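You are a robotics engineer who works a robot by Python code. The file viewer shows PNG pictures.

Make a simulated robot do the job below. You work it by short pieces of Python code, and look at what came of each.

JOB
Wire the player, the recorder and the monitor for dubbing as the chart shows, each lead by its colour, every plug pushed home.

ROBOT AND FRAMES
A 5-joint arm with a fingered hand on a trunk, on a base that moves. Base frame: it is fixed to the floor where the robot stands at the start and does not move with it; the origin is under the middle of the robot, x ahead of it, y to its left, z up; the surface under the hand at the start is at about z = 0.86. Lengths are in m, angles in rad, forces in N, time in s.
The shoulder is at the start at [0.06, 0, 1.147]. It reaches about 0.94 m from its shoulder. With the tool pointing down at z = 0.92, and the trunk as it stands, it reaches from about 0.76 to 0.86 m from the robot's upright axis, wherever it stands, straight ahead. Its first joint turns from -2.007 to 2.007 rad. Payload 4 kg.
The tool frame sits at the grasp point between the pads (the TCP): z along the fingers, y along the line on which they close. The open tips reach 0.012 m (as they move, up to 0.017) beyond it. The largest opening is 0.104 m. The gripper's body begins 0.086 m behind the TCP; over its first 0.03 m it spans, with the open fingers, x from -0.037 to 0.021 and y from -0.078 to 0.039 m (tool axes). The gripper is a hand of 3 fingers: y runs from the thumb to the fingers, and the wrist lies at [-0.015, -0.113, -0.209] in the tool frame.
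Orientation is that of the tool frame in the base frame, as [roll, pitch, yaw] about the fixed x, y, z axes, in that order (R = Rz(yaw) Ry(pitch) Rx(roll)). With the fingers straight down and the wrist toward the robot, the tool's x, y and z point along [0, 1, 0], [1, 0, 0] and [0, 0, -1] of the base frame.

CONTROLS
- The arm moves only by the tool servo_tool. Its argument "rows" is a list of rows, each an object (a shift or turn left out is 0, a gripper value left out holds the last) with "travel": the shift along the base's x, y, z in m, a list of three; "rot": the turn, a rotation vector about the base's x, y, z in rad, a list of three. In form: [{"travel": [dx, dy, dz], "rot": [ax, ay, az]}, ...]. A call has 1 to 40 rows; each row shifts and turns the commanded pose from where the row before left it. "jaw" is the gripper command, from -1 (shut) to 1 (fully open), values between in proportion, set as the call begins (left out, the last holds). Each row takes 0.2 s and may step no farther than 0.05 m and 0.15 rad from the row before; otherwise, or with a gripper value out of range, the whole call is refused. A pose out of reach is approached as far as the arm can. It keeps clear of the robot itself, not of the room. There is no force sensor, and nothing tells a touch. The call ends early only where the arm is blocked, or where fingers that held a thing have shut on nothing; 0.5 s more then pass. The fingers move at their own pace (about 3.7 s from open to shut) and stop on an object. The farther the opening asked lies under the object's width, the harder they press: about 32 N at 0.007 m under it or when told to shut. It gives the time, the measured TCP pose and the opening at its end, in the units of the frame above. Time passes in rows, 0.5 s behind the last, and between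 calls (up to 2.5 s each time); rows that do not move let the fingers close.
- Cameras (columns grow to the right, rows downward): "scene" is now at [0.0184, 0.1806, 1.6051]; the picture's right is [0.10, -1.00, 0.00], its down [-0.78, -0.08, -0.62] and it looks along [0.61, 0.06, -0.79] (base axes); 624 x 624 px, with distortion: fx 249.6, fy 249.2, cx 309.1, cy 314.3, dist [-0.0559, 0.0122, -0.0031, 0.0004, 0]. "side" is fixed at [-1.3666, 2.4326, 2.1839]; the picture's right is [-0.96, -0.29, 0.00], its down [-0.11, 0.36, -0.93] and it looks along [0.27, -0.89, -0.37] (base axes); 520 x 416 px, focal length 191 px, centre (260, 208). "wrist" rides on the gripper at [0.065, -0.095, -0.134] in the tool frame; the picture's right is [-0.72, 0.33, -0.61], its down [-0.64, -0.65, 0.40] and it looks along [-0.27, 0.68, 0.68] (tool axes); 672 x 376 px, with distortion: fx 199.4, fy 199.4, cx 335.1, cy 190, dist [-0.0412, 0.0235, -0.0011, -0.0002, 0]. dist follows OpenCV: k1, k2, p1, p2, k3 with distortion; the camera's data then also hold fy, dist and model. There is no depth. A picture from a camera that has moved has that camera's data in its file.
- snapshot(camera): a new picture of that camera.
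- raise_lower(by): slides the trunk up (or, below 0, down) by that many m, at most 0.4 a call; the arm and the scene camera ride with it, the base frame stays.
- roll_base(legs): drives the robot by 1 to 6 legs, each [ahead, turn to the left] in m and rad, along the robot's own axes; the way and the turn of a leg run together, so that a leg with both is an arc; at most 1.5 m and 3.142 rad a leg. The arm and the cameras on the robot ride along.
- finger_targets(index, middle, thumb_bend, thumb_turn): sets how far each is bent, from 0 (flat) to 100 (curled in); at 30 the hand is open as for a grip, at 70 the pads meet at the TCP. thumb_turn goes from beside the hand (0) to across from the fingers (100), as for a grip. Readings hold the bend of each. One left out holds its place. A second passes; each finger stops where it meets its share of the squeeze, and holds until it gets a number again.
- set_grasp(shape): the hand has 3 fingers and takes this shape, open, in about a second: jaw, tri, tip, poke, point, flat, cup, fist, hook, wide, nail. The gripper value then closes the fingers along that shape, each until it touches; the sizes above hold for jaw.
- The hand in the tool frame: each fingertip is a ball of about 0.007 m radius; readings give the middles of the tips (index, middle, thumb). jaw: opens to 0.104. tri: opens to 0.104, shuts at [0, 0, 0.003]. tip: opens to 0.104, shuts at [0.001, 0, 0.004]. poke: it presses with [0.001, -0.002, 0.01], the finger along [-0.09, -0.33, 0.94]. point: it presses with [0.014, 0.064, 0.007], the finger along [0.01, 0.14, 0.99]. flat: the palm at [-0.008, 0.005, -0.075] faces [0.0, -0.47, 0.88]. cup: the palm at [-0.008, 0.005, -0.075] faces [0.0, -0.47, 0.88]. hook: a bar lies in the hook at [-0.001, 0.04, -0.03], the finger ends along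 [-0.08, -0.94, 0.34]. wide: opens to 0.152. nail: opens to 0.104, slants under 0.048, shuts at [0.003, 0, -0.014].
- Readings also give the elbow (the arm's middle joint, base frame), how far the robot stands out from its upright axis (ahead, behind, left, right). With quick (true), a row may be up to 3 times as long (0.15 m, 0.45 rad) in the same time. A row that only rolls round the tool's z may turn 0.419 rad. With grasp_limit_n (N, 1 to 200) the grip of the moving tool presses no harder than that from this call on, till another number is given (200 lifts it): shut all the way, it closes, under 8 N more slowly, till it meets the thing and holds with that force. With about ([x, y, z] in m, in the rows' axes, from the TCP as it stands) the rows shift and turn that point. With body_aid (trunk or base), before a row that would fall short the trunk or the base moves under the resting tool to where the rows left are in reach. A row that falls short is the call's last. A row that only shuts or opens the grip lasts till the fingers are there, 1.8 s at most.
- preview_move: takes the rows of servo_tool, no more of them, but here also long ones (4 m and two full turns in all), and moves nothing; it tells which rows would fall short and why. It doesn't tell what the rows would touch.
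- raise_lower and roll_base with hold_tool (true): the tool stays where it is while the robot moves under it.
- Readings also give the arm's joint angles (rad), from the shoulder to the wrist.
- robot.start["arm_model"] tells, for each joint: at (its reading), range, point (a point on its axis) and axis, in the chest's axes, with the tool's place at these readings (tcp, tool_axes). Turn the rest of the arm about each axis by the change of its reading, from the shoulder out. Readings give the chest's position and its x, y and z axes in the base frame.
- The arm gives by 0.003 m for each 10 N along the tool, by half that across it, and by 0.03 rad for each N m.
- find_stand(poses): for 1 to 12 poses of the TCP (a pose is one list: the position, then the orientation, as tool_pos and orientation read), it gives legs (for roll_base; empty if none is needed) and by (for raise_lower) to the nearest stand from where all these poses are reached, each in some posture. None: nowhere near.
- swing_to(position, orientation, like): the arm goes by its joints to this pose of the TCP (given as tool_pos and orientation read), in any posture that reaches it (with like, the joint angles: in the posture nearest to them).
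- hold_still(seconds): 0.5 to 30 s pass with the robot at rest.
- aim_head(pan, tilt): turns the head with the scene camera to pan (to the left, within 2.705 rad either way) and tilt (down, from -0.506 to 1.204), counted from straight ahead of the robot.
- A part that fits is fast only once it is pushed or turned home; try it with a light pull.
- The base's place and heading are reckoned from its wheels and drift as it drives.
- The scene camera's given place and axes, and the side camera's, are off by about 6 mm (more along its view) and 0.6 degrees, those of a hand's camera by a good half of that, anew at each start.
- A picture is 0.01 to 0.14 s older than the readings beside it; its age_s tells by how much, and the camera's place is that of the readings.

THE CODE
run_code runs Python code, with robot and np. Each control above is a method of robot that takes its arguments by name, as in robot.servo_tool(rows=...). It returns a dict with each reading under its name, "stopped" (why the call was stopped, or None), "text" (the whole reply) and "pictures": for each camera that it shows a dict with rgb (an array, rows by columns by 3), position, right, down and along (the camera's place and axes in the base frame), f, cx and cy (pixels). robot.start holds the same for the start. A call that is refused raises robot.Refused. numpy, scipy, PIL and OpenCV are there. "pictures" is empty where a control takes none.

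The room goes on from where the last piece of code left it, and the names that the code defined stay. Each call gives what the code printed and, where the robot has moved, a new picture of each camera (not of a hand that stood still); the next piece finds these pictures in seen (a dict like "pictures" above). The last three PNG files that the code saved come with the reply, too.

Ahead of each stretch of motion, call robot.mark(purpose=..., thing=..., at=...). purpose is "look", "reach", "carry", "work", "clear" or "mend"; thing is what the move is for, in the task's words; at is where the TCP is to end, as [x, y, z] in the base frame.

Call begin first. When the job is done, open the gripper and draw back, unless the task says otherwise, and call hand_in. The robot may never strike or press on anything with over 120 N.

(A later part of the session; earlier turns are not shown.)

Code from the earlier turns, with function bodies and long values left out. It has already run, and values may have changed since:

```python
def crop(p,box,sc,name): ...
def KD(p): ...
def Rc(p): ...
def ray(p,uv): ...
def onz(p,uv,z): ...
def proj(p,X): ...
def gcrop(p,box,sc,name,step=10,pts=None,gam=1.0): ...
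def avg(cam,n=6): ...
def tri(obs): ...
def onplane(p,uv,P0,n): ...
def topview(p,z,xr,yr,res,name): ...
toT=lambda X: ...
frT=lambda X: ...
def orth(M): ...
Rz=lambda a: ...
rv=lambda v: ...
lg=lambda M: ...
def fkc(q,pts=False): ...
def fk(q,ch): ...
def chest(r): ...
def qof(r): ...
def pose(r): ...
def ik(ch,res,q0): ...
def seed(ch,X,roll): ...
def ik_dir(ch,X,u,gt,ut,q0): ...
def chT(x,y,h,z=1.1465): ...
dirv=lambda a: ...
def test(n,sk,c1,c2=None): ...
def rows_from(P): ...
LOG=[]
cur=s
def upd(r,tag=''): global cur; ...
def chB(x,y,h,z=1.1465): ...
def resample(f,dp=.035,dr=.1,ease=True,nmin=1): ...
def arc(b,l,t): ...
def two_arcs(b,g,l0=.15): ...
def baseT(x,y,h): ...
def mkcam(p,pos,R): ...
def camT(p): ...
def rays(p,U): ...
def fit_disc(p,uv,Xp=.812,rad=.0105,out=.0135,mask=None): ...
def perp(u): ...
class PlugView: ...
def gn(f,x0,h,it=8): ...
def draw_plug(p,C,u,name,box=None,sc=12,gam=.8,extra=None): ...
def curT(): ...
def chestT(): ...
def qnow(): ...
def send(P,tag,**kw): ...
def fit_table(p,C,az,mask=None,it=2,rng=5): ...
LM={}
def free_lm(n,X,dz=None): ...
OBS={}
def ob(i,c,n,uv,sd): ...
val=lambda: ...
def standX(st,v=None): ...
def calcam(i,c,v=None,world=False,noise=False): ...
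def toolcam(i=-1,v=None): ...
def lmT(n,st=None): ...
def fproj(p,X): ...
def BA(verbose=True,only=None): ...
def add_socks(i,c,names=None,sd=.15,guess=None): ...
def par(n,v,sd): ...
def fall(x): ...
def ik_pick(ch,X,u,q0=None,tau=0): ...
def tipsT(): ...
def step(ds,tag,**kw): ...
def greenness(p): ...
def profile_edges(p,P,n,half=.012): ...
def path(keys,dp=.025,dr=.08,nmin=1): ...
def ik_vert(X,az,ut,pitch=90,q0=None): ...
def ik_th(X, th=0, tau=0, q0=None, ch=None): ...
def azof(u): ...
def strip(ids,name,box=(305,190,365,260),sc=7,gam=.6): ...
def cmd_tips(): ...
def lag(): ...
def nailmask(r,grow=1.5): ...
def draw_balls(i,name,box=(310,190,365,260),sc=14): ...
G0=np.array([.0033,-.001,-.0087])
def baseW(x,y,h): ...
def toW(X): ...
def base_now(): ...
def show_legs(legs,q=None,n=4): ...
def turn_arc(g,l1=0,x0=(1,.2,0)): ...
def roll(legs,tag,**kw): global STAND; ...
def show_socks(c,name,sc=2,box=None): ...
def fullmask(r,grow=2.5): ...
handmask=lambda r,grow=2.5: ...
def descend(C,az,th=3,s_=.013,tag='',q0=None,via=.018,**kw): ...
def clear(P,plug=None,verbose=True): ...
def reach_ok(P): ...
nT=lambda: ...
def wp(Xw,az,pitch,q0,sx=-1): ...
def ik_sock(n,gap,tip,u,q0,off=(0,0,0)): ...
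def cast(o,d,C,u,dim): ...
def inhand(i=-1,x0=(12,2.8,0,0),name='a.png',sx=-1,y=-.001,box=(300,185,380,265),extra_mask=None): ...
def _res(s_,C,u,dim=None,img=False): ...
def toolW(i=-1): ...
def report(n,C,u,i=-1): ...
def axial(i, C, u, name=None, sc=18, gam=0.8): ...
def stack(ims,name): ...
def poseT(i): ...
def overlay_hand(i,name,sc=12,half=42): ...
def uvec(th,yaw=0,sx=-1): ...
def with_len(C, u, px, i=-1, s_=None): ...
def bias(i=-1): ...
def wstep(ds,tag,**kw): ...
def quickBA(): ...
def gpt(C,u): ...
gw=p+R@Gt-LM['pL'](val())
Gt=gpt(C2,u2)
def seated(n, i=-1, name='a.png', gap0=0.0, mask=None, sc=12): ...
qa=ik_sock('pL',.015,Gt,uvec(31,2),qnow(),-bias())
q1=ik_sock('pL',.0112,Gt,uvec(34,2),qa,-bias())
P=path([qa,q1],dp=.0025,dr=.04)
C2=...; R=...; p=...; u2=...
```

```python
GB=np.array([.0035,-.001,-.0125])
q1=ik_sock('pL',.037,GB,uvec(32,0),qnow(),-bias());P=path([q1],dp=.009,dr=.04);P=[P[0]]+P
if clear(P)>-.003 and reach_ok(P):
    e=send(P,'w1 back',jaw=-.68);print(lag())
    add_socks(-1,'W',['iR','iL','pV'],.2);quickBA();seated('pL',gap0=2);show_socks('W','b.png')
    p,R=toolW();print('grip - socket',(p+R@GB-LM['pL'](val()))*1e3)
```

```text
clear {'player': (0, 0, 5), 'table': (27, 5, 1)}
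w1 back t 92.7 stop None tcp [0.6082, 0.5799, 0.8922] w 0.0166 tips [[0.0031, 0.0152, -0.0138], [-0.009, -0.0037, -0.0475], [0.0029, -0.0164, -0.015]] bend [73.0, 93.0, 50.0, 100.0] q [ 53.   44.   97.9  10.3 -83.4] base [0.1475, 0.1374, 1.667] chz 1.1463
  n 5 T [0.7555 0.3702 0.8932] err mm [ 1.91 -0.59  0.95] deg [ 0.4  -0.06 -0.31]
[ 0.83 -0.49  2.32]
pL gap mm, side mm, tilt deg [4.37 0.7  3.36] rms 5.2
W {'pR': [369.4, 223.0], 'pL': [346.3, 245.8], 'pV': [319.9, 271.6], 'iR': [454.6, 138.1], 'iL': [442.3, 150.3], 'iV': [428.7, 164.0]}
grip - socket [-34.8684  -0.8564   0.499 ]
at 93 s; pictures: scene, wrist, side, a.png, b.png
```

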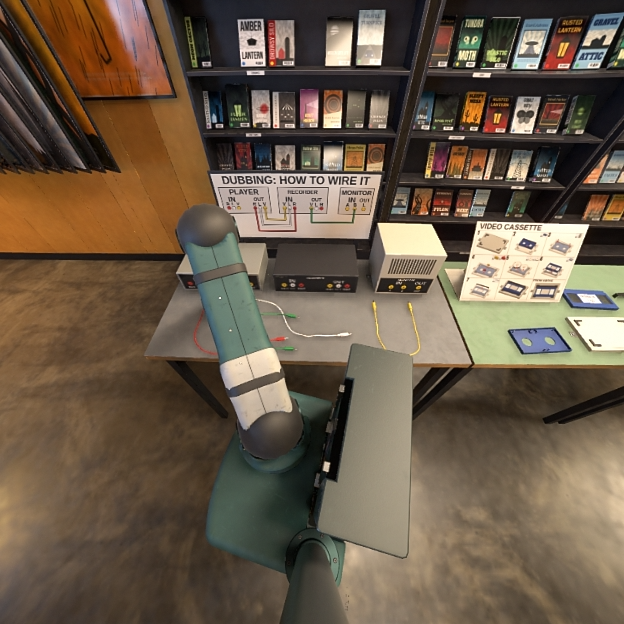

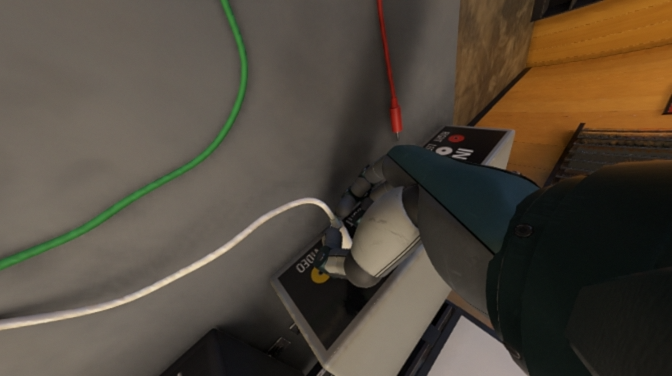

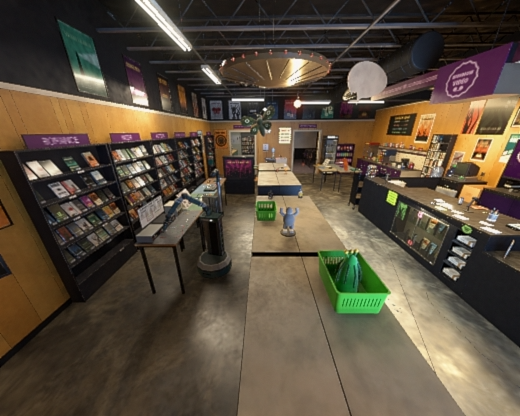

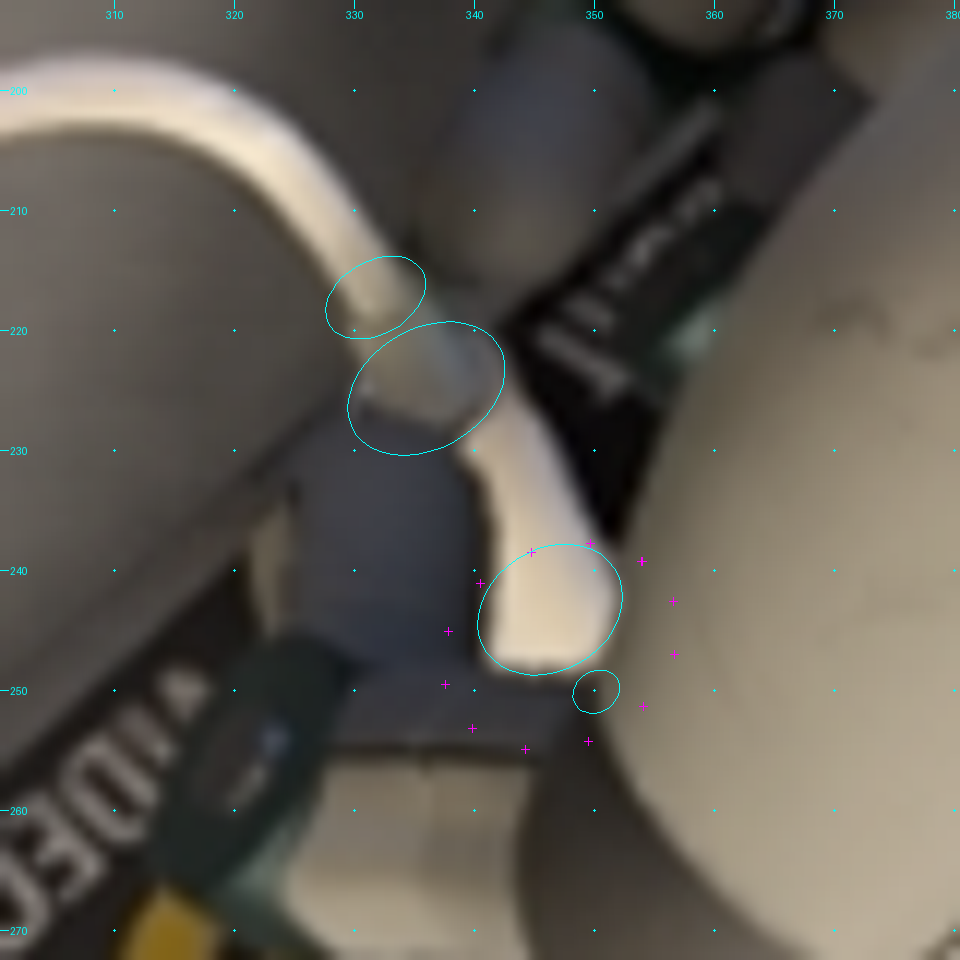

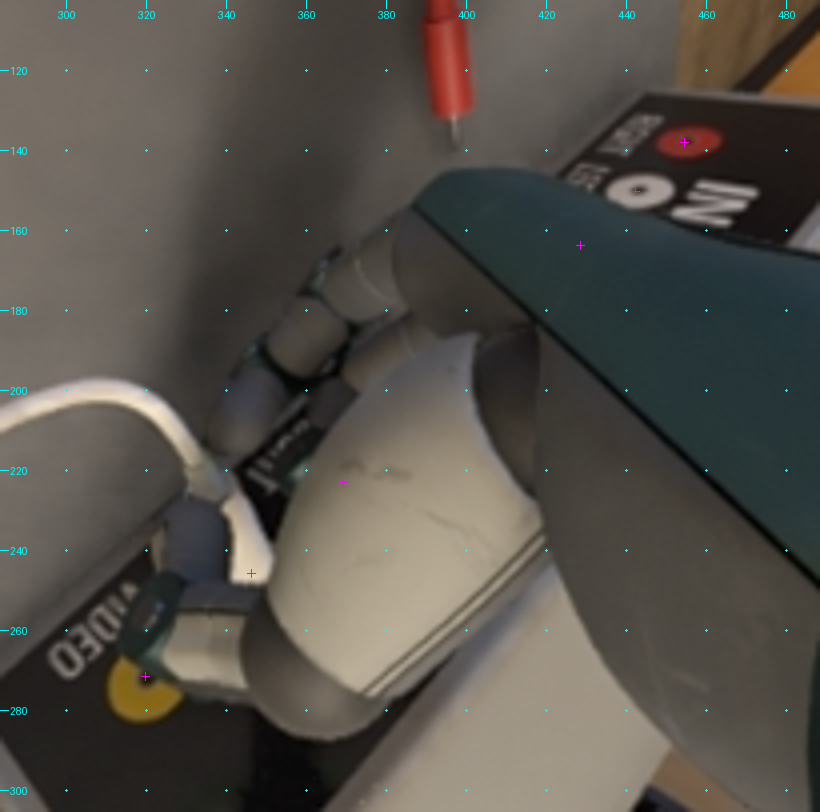

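```python
e=wstep([[-3,.5,0],[0,0,0],[0,0,0]],'w1 neck',jaw=-1,grasp_limit_n=10);print(lag())
add_socks(-1,'W',['iR','iL','pV'],.2);quickBA();seated('pL',gap0=3,name='b.png')
p,R=toolW();print('grip - socket',(p+R@GB-LM['pL'](val()))*1e3)
```

```text
w1 neck t 93.7 stop None tcp [0.6069, 0.5781, 0.8911] w 0.0063 tips [[0.0047, 0.0085, -0.0138], [-0.0088, -0.0033, -0.0492], [0.0029, -0.012, -0.0159]] bend [75.0, 94.0, 50.0, 100.0] q [ 52.9  43.8  98.5   9.9 -83.3] base [0.1475, 0.1374, 1.667] chz 1.1463
  T [0.7527 0.3704 0.8908] moved mm [-2.84  0.22 -2.4 ] deg [-0.12  0.28  0.08]
[ 0.73 -0.86 -0.21]
pL gap mm, side mm, tilt deg [5.18 1.05 1.66] rms 5.4
grip - socket [-37.13    -0.9217  -0.3892]
at 94 s; pictures: scene, wrist, side, b.png
```

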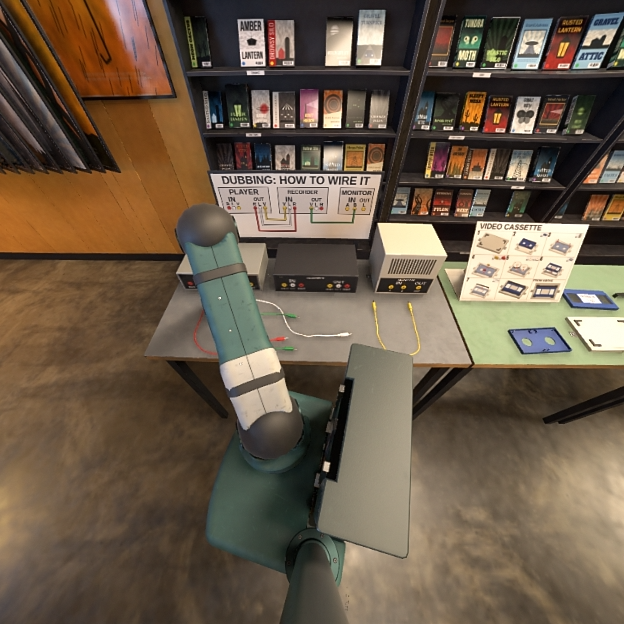

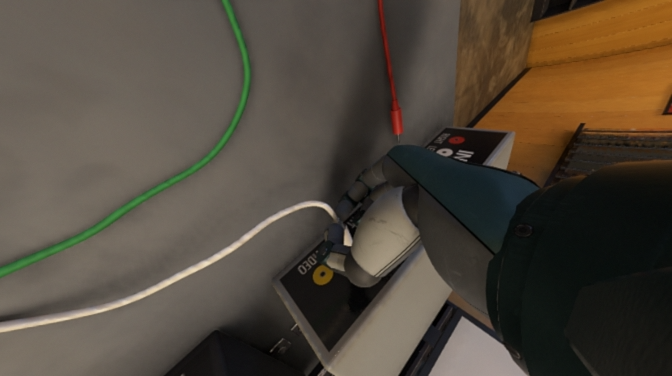

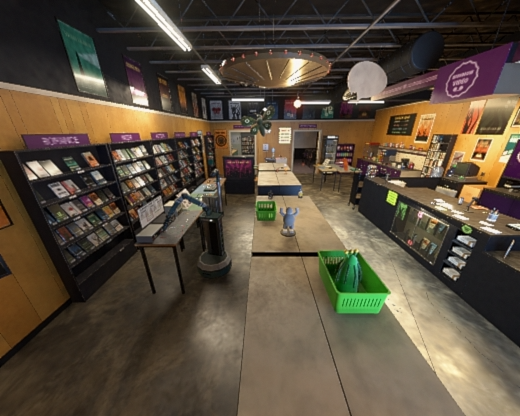

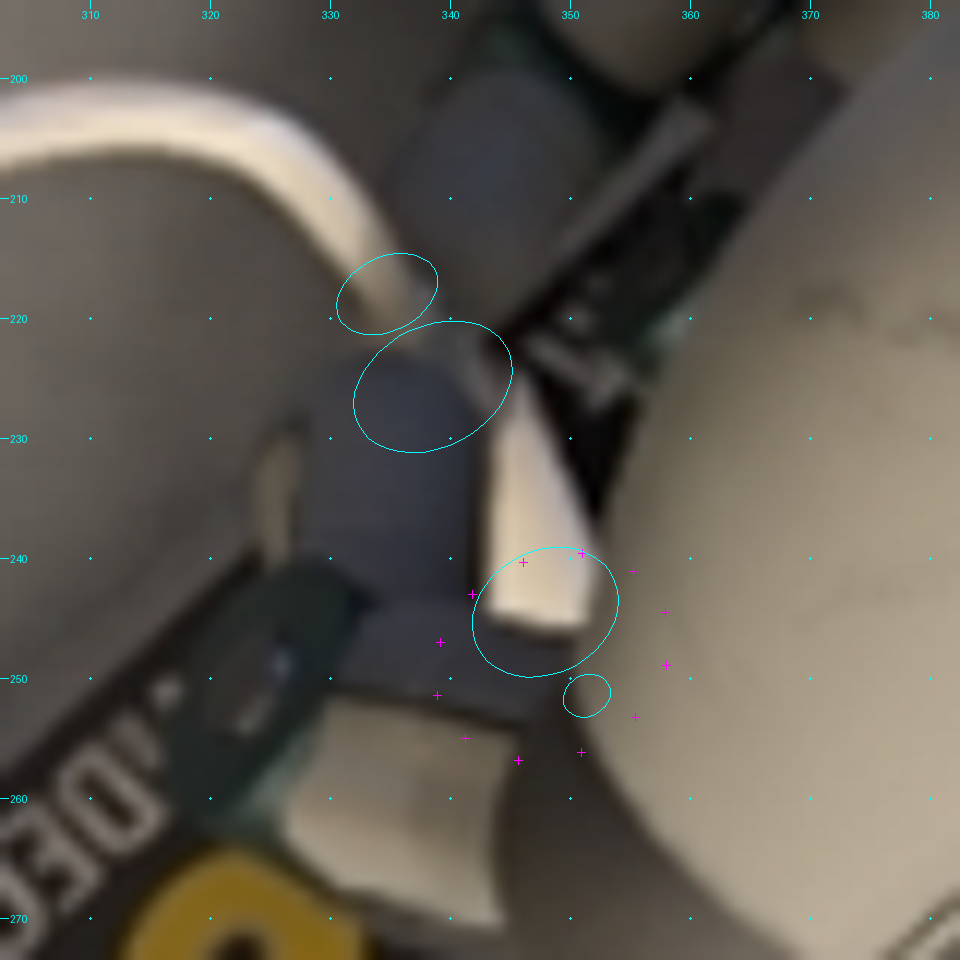

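```python
e=wstep([[2,.5,0],[2,0,0],[2,0,0],[1.5,0,0]],'w1 press',jaw=-1,grasp_limit_n=14);print(lag())
add_socks(-1,'W',['iR','iL','pV'],.2);quickBA();seated('pL',gap0=1,name='b.png')
p,R=toolW();print('grip - socket',(p+R@GB-LM['pL'](val()))*1e3);strip([-2,-1],'a.png',sc=10)
```

```text
w1 press t 94.9 stop None tcp [0.6105, 0.579, 0.8901] w 0.0031 tips [[0.0089, 0.0045, -0.0146], [-0.0073, -0.0015, -0.058], [0.0051, -0.0108, -0.0157]] bend [76.0, 100.0, 100.0, 100.0] q [ 53.   44.3  97.6  10.4 -83.5] base [0.1475, 0.1373, 1.667] chz 1.1472
  T [0.755  0.3687 0.8925] moved mm [ 2.24 -1.7   1.76] deg [-0.02 -0.13  0.  ]
[-3.88 -3.17  2.36]
pL gap mm, side mm, tilt deg [ 3.23  0.3  -0.34] rms 6.5
grip - socket [-34.845   -1.8018   0.2478]
at 95 s; pictures: scene, wrist, side, b.png, a.png
```

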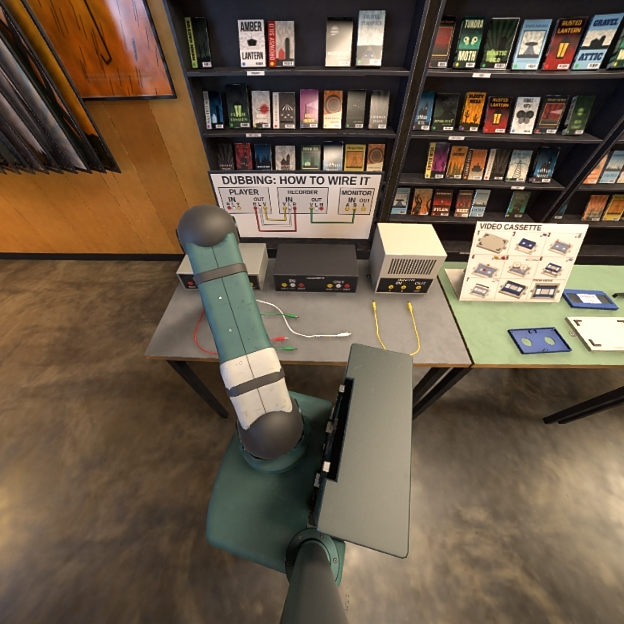

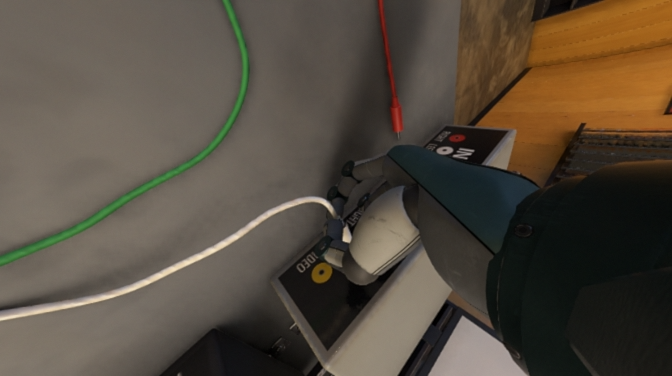

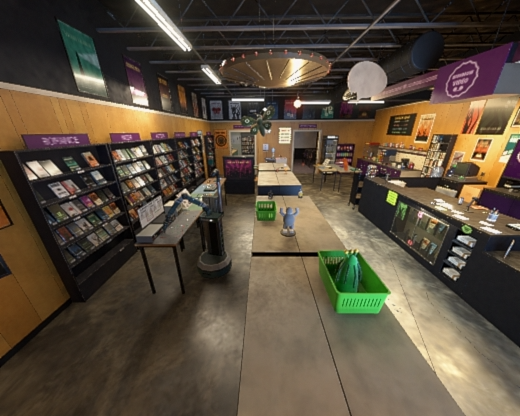

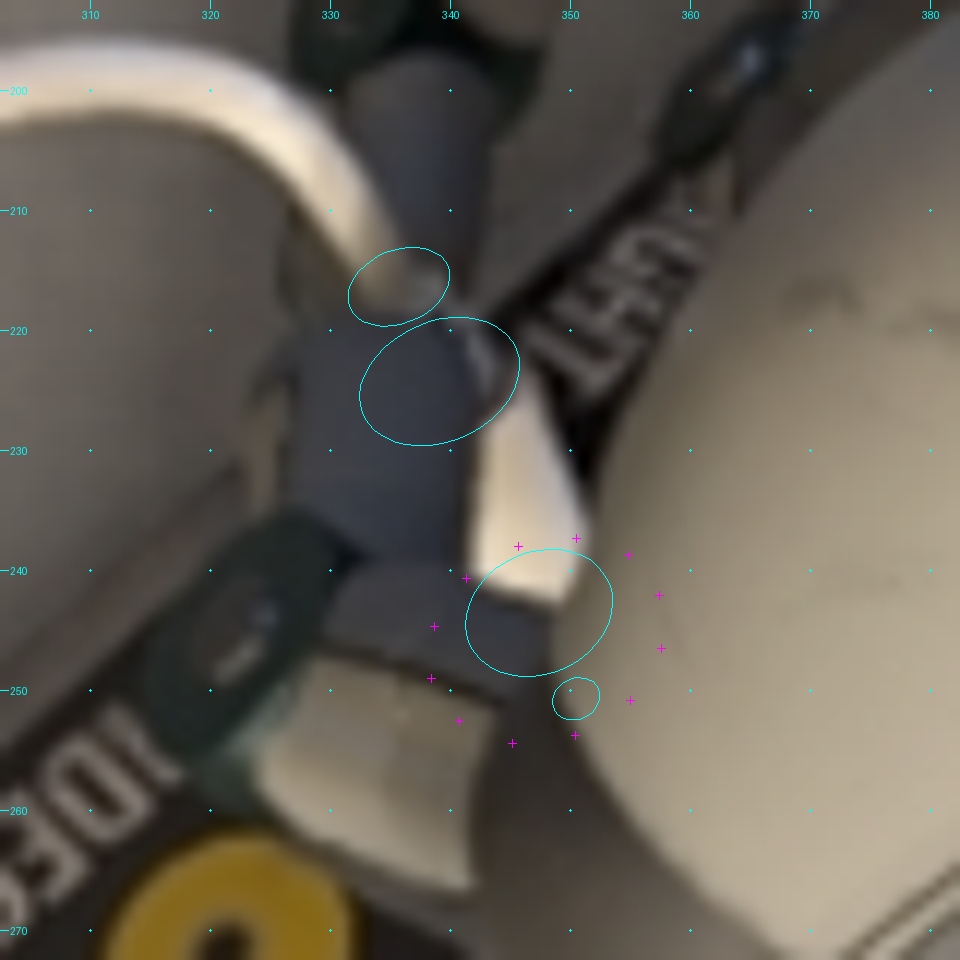

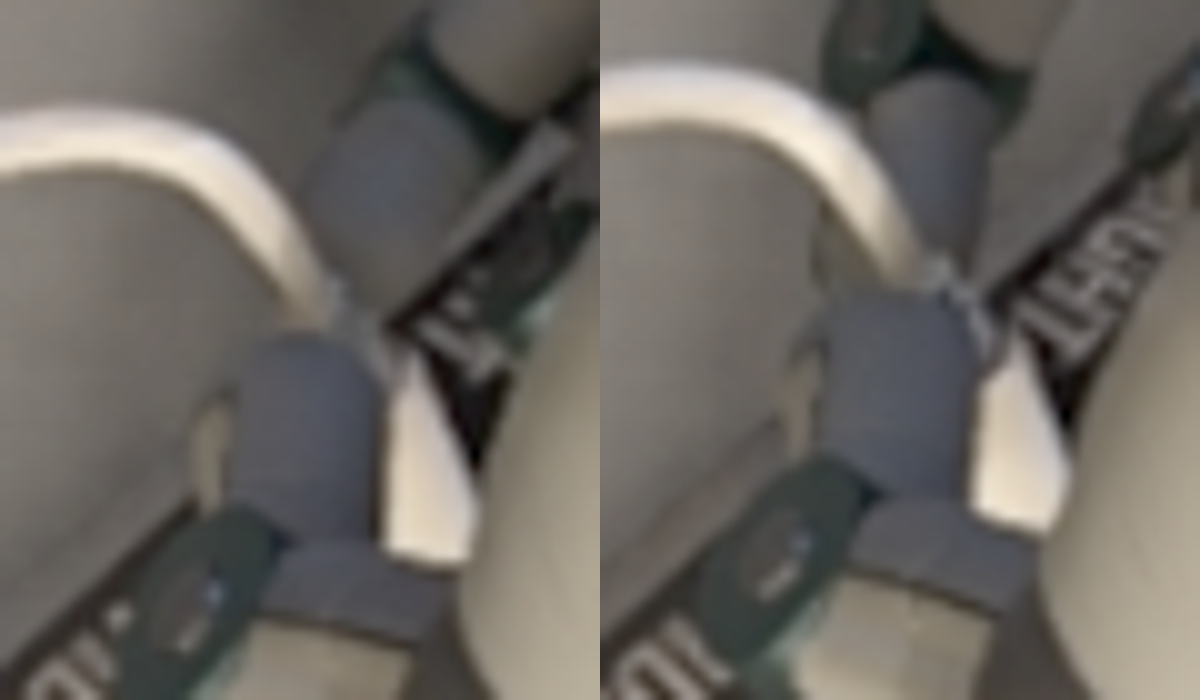

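```python
robot.mark(purpose='clear',thing='white lead plug in player OUT L',at=frT(lmT([.775,.37,.945])).tolist())
e=wstep([[-5,0,0],[0,0,0],[0,0,0],[0,0,0]],'w1 open',jaw=-.55,grasp_limit_n=20);print(lag())
print(cur['text'])
add_socks(-1,'W',['iR','iL'],.2);quickBA();seated('pL',gap0=1,name='b.png')
```

```text
w1 open t 96.1 stop None tcp [0.6097, 0.5795, 0.891] w 0.024 tips [[0.0025, 0.0188, -0.0137], [-0.0084, -0.0034, -0.0469], [0.0021, -0.02, -0.0153]] bend [71.0, 93.0, 50.0, 100.0] q [ 53.   44.   98.   10.2 -83.4] base [0.1475, 0.1374, 1.667] chz 1.146
  T [0.7549 0.3699 0.8927] moved mm [-0.09  1.14  0.21] deg [ 0.02 -0.05  0.  ]
[ 0.46 -1.68  1.8 ]
time: 96.1
tool_pos: [0.6097, 0.5795, 0.891]
orientation: [-2.558, 0.482, -2.533]
gripper_width: 0.024
shape: nail
bend: [71.0, 93.0, 50.0, 100.0]
fingertips: [[0.0025, 0.0188, -0.0137], [-0.0084, -0.0034, -0.0469], [0.0021, -0.02, -0.0153]]
joint angles: [0.925, 0.768, 0.0, 1.71, 0.0, 0.178, -1.456]
elbow: [0.3358, 0.3738, 1.3641]
joints allow a turn about the tool's z of: [0.0, -0.349]
trunk travel left (down, up): [-0.66, 0.33]
robot x, y, heading: [0.1475, 0.1374, 1.667]
stands out: [0.467, 0.286, 0.326, 0.513]
chest position: [0.1478, 0.137, 1.146]
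chest axes: [[-0.0943, 0.9955, 0.0], [-0.9955, -0.0943, 0.0001], [0.0001, 0.0, 1.0]]
head pan, tilt: [-1.302, 0.899]
pL gap mm, side mm, tilt deg [3.17 0.79 0.66] rms 4.7
at 96 s; pictures: scene, wrist, side, b.png
```

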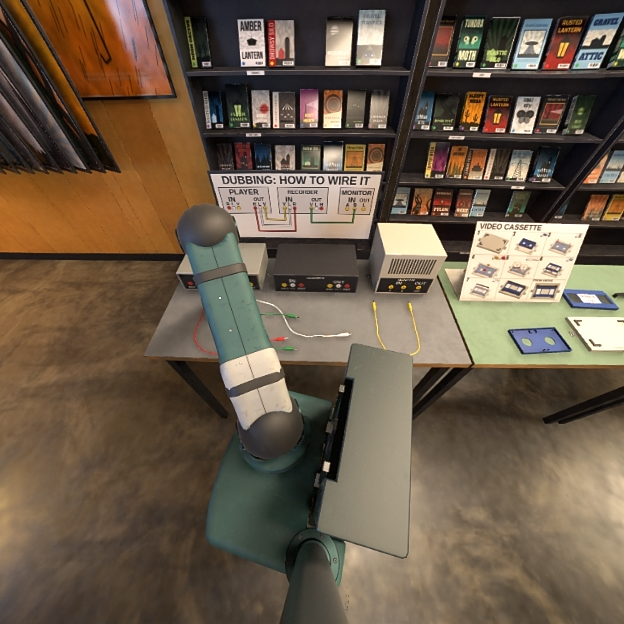

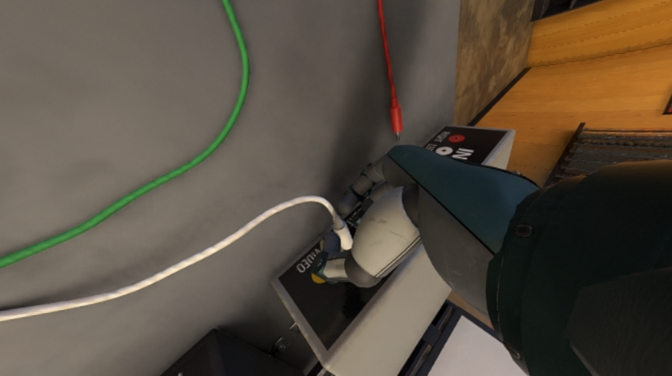

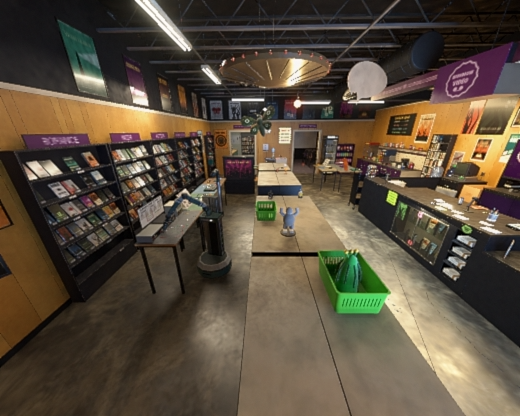

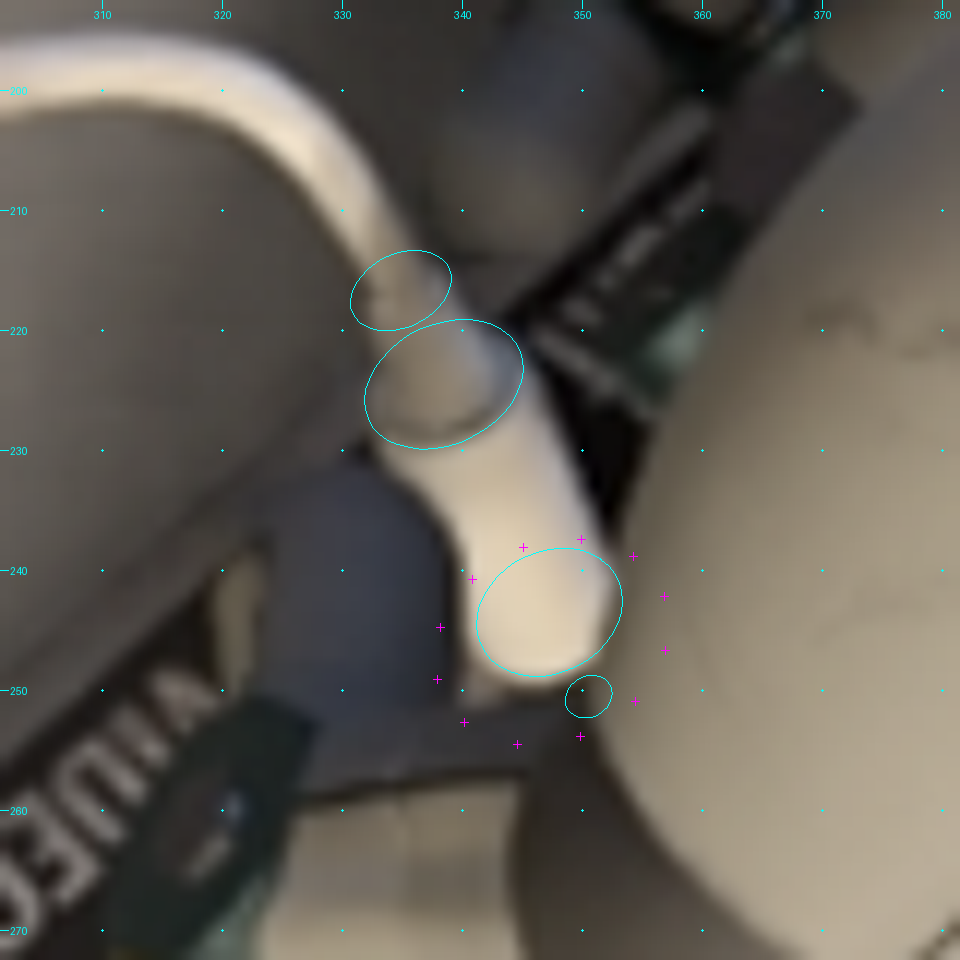

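```python
def viewtest(q,n):
    p,R=fk(q,chestT());tc=toolcam();S=lmT(n);m=fullmask(cur,1)
    pts=np.array([S+.01*np.array([0,np.cos(t),np.sin(t)]) for t in np.linspace(0,6.28,13)]+[S-nT()*d for d in(.01,.02,.03)]);uv=proj(tc,(pts-p)@R).round().astype(int)
    c=p+R@tc['position']-S;return int(m[np.clip(uv[:,1],0,375),np.clip(uv[:,0],0,671)].sum()),uv[:12].mean(0),(c*1e3).round()
for X in ([.785,.39,.94],[.79,.40,.955],[.79,.38,.96],[.80,.39,.97],[.79,.41,.94],[.79,.42,.96],[.785,.35,.96],[.785,.33,.95]):
    q,_=ik_dir(chestT(),lmT(X),nT(),G0,uvec(8),qnow());print(X,viewtest(q,'pL'),round(clear([fk(q,chestT())],verbose=False),3))
```

```text
[0.785, 0.39, 0.94] (10, array([321.3333, 248.5833]), array([-110.,    9.,  194.])) 0.009
[0.79, 0.4, 0.955] (0, array([307.9167, 248.0833]), array([-105.,   19.,  209.])) 0.004
[0.79, 0.38, 0.96] (0, array([318.5   , 233.0833]), array([-105.,   -1.,  214.])) 0.006
[0.8, 0.39, 0.97] (0, array([304.25, 231.75]), array([-95.,   9., 224.])) 0.009
[0.79, 0.41, 0.94] (0, array([305.25  , 260.6667]), array([-105.,   28.,  194.])) 0.004
[0.79, 0.42, 0.96] (0, array([294.4167, 260.25  ]), array([-105.,   38.,  214.])) 0.007
[0.785, 0.35, 0.96] (6, array([338.4167, 216.3333]), array([-109.,  -30.,  214.])) 0.011
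[0.785, 0.33, 0.95] (15, array([353.25  , 205.5833]), array([-109.,  -50.,  204.])) 0.009
at 96 s; pictures: none, as the robot has not moved
```

```python
p,R=curT();X=p+R@G0
qa,_=ik_dir(chestT(),X-R[:,2]*.02+nT()*.006,nT(),G0,uvec(30),qnow());qb,_=ik_dir(chestT(),lmT([.778,.385,.955]),nT(),G0,uvec(12),qa);qc,_=ik_dir(chestT(),lmT([.80,.39,.977]),nT(),G0,uvec(-2),qb);print(viewtest(qc,'pL'))
P=path([qa,qb,qc],dp=.018,dr=.08)
if clear(P)>.003 and reach_ok(P):
    e=send(P,'w1 clear');show_socks('W','a.png')
    add_socks(-1,'W',['pR','pV','iV','iL'],.15);quickBA();seated('pL',gap0=1,name='b.png')
    w=calcam(-1,'W');c=proj(w,lmT('pL')).astype(int);gcrop(w,(c[0]-40,c[1]-35,c[0]+25,c[1]+30),15,'c.png')
```

```text
(0, array([314.25  , 232.6667]), array([-73.,  26., 241.]))
clear {'player': (11, 9, 5), 'table': (28, 0, 1)}
w1 clear t 98.6 stop None tcp [0.6146, 0.6063, 0.9668] w 0.024 tips [[0.0025, 0.0188, -0.0137], [-0.0084, -0.0034, -0.0469], [0.0015, -0.0191, -0.0149]] bend [71.0, 93.0, 50.0, 100.0] q [ 52.2  60.5  48.4  72.8 -63.7] base [0.1475, 0.1374, 1.667] chz 1.146
  n 10 T [0.7682 0.395  0.9689] err mm [-1.17  1.07 -0.57] deg [ 0.14  0.02 -0.1 ]
W {'pR': [331.2, 212.3], 'pL': [314.5, 234.2], 'pV': [297.3, 256.6], 'iR': [411.8, 106.8], 'iL': [398.0, 125.0], 'iV': [383.6, 143.8], 'rV': [223.1, 352.4]}
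pL gap mm, side mm, tilt deg [ 3.91 -0.18 -0.51] rms 7.6
at 99 s; pictures: scene, wrist, side, a.png, b.png, c.png
```

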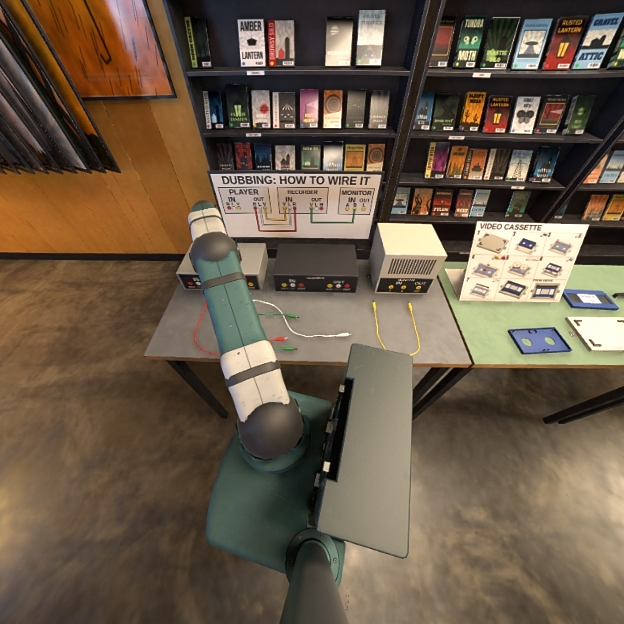

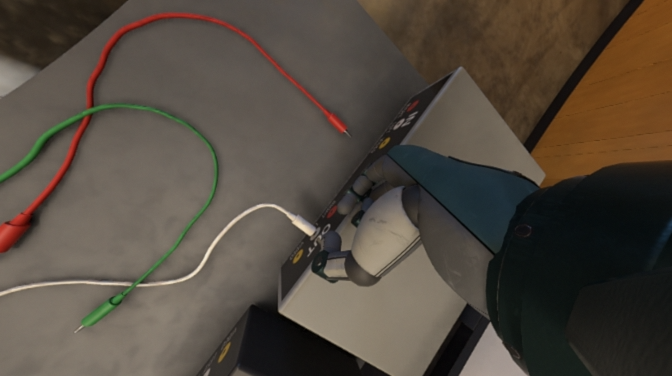

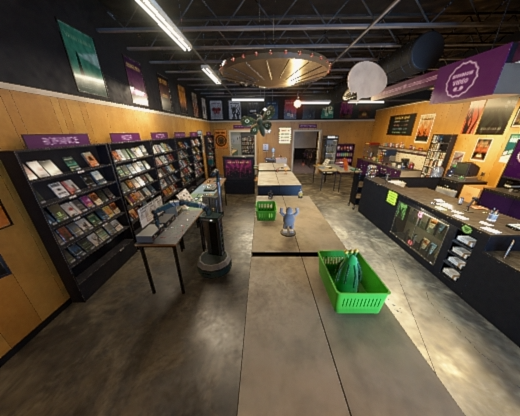

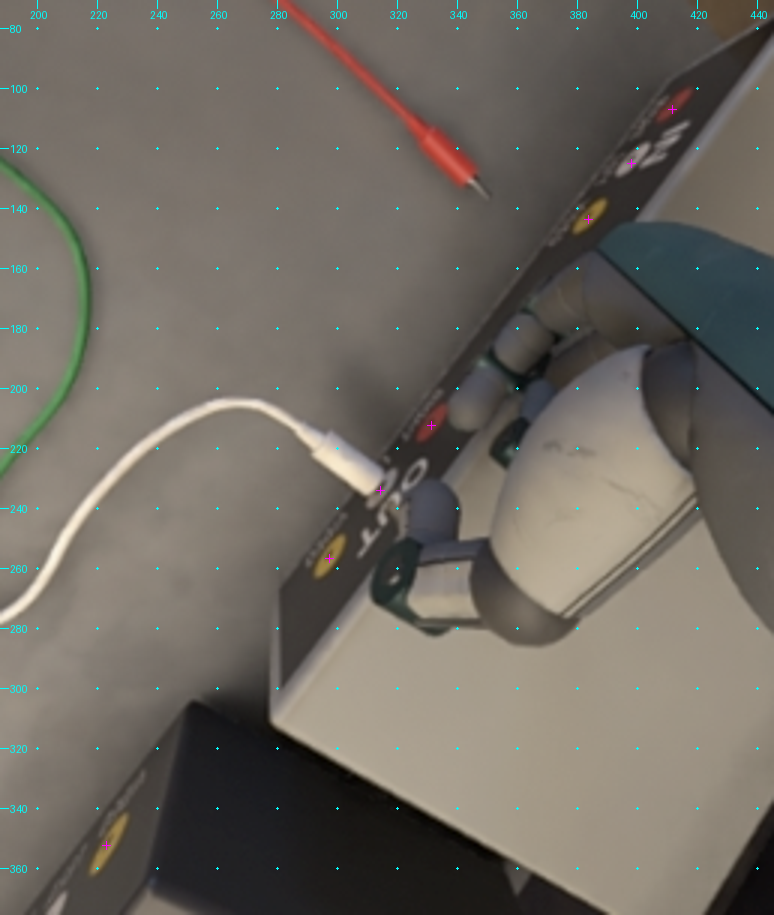

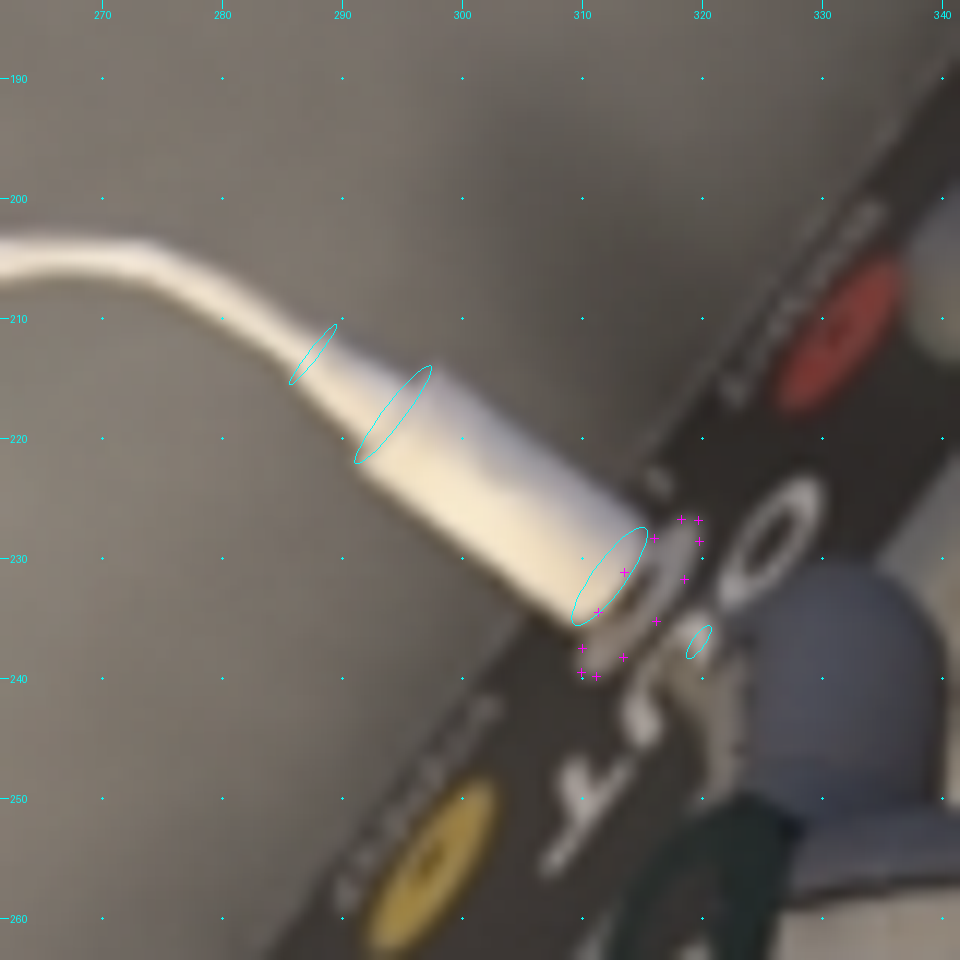

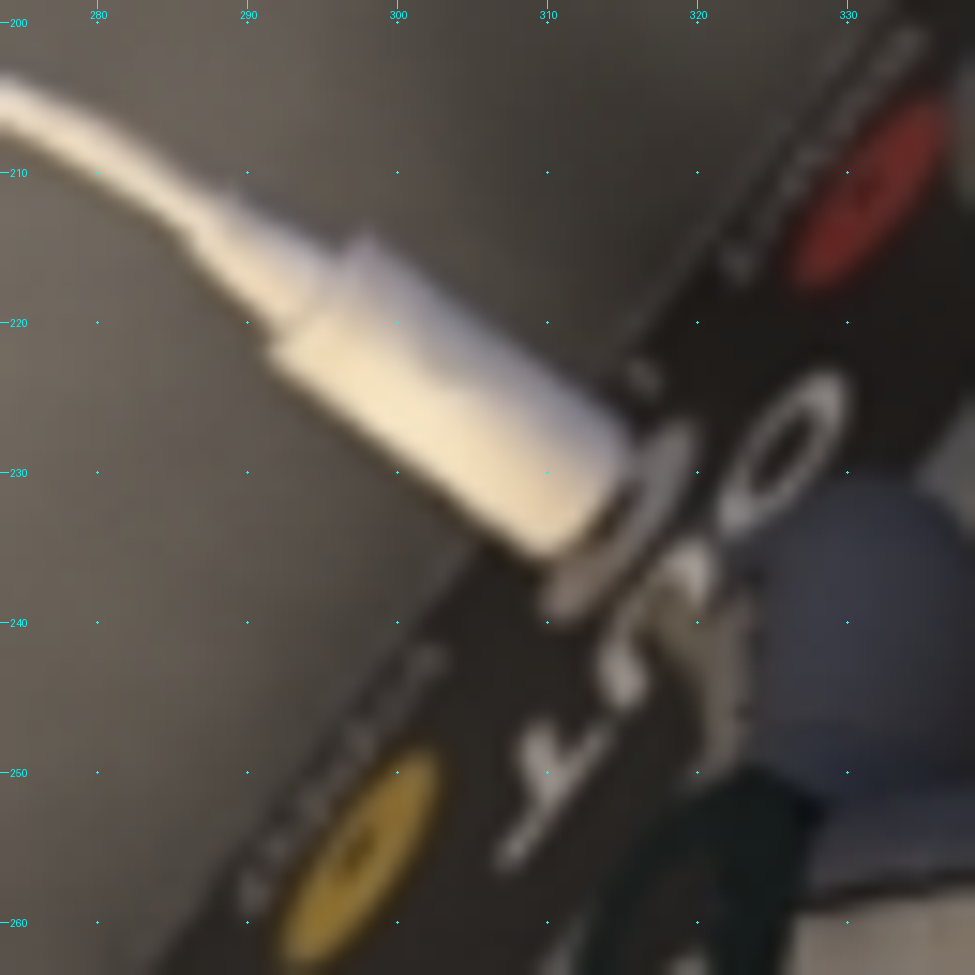

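```python
BA(False)
GP=np.array([.0035,-.001,-.0108])
robot.mark(purpose='work',thing='white lead plug in player OUT L (light pull)',at=frT(lmT('pL')-nT()*.024).tolist())
qc=ik_sock('pL',.0235,GP,uvec(22,1),qa);p,R=fk(qc,chestT())
qa=ik_sock('pL',.034,GP,uvec(14,1),qc,(0,.02,.05));qb=ik_sock('pL',.027,GP,uvec(22,1),qc,-R[:,2]*[0,1,1]*.018)
P=path([qa,qb,qc],dp=.015,dr=.08)
def look_sock(names,n,g=None):
    add_socks(-1,'W',names,.2);quickBA();p,R=toolW();d=(p+R@(GP if g is None else g)-LM[n](val()))*1e3;print('grip - socket',d.round(2),'lag',lag());return d
if clear(P)>.002 and reach_ok(P):
    e=send(P,'w1 regrip');d=look_sock(['iR','iL','pV'],'pL');seated('pL',gap0=3,name='b.png')
```

```text
clear {'player': (8, 9, 5), 'table': (29, 9, 1)}
w1 regrip t 100.7 stop None tcp [0.6201, 0.5822, 0.8908] w 0.024 tips [[0.0025, 0.0188, -0.0137], [-0.0084, -0.0034, -0.0469], [0.0015, -0.0191, -0.0149]] bend [71.0, 93.0, 50.0, 100.0] q [ 53.5  48.2  87.   25.  -78.2] base [0.1475, 0.1374, 1.667] chz 1.146
  n 9 T [0.7658 0.3707 0.8923] err mm [ 1.29 -0.41  0.33] deg [-0.02 -0.05  0.13]
  note 39 W pV [319.1 267.2] [318.2 269. ] [7.78 0.63 3.92]
grip - socket [-21.57  -0.01  -0.21] lag [ 0.71 -0.76  1.63]
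pL gap mm, side mm, tilt deg [ 2.1   1.46 -0.26] rms 7.1
at 101 s; pictures: scene, wrist, side, b.png
```

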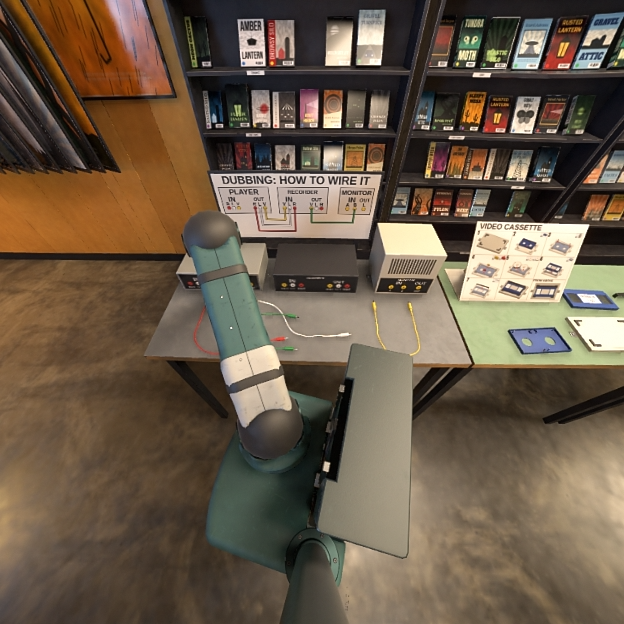

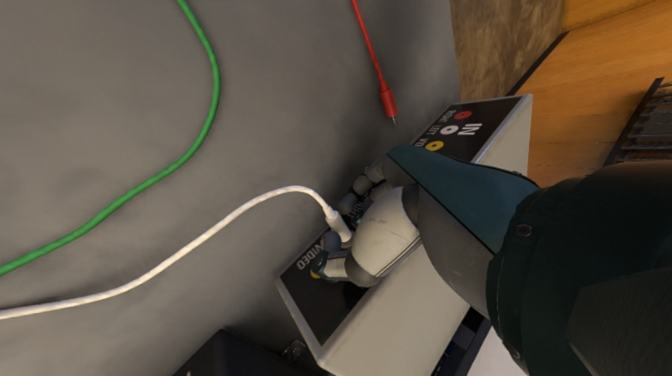

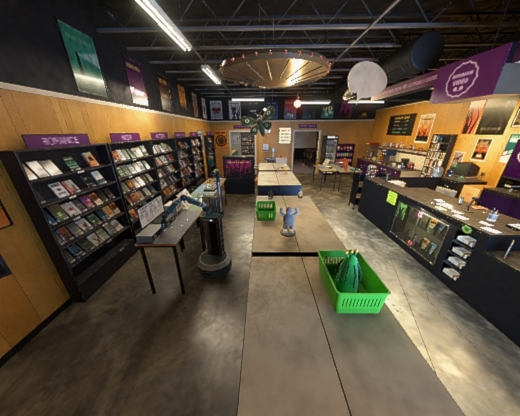

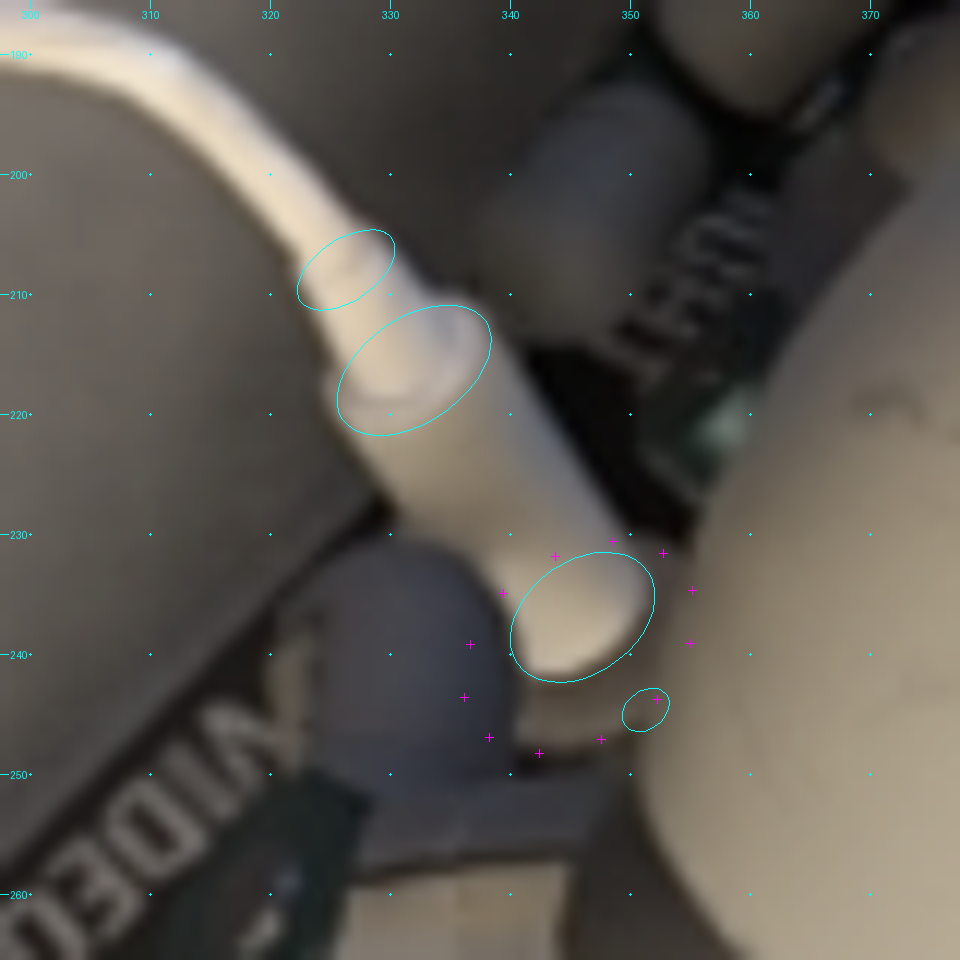

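```python
OBS[(len(LOG)-1,'W')].pop('pV');quickBA();x=seated('pL',gap0=3,name='b.png')
e=wstep([[0,.6,0],[0,0,0],[0,0,0],[0,0,0],[0,0,0]],'w1 light',jaw=-1,grasp_limit_n=4);d=look_sock(['iR','iL','iV'],'pL');seated('pL',gap0=3,name='b.png')
e=wstep([[-1.5,0,0],[-1.5,0,0],[-1.2,0,0]],'w1 pull');d=look_sock(['iR','iL','iV'],'pL');seated('pL',gap0=4,name='c.png')
strip([-3,-2,-1],'a.png',box=(305,195,365,260),sc=7)
```

```text
pL gap mm, side mm, tilt deg [ 1.99  0.61 -0.54] rms 7.0
w1 light t 102.9 stop None tcp [0.6191, 0.5848, 0.8908] w 0.0082 tips [[0.0032, 0.0091, -0.0134], [-0.0085, -0.004, -0.0548], [0.0021, -0.0146, -0.0157]] bend [75.0, 98.0, 50.0, 100.0] q [ 53.4  48.4  86.9  24.9 -78.1] base [0.1475, 0.1374, 1.667] chz 1.146
  T [0.7655 0.3717 0.8911] moved mm [-0.29  0.97 -1.13] deg [ 0.1   0.09 -0.01]
grip - socket [-22.2    0.11  -0.96] lag [ 0.49 -0.71  0.33]
pL gap mm, side mm, tilt deg [3.99 0.4  0.47] rms 6.7
w1 pull t 103.7 stop None tcp [0.6156, 0.5829, 0.889] w 0.0083 tips [[0.0032, 0.0091, -0.0134], [-0.0085, -0.004, -0.0548], [0.0021, -0.0146, -0.0157]] bend [75.0, 98.0, 50.0, 100.0] q [ 53.3  47.9  87.8  24.5 -77.9] base [0.1475, 0.1374, 1.667] chz 1.146
  T [0.7634 0.3711 0.8916] moved mm [-2.09 -0.54  0.48] deg [ 0.12  0.04 -0.05]
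grip - socket [-25.2   -0.05  -0.89] lag [ 2.46 -1.07  0.83]
pL gap mm, side mm, tilt deg [4.69 0.33 1.84] rms 6.8
at 104 s; pictures: scene, wrist, side, b.png, c.png, a.png
```

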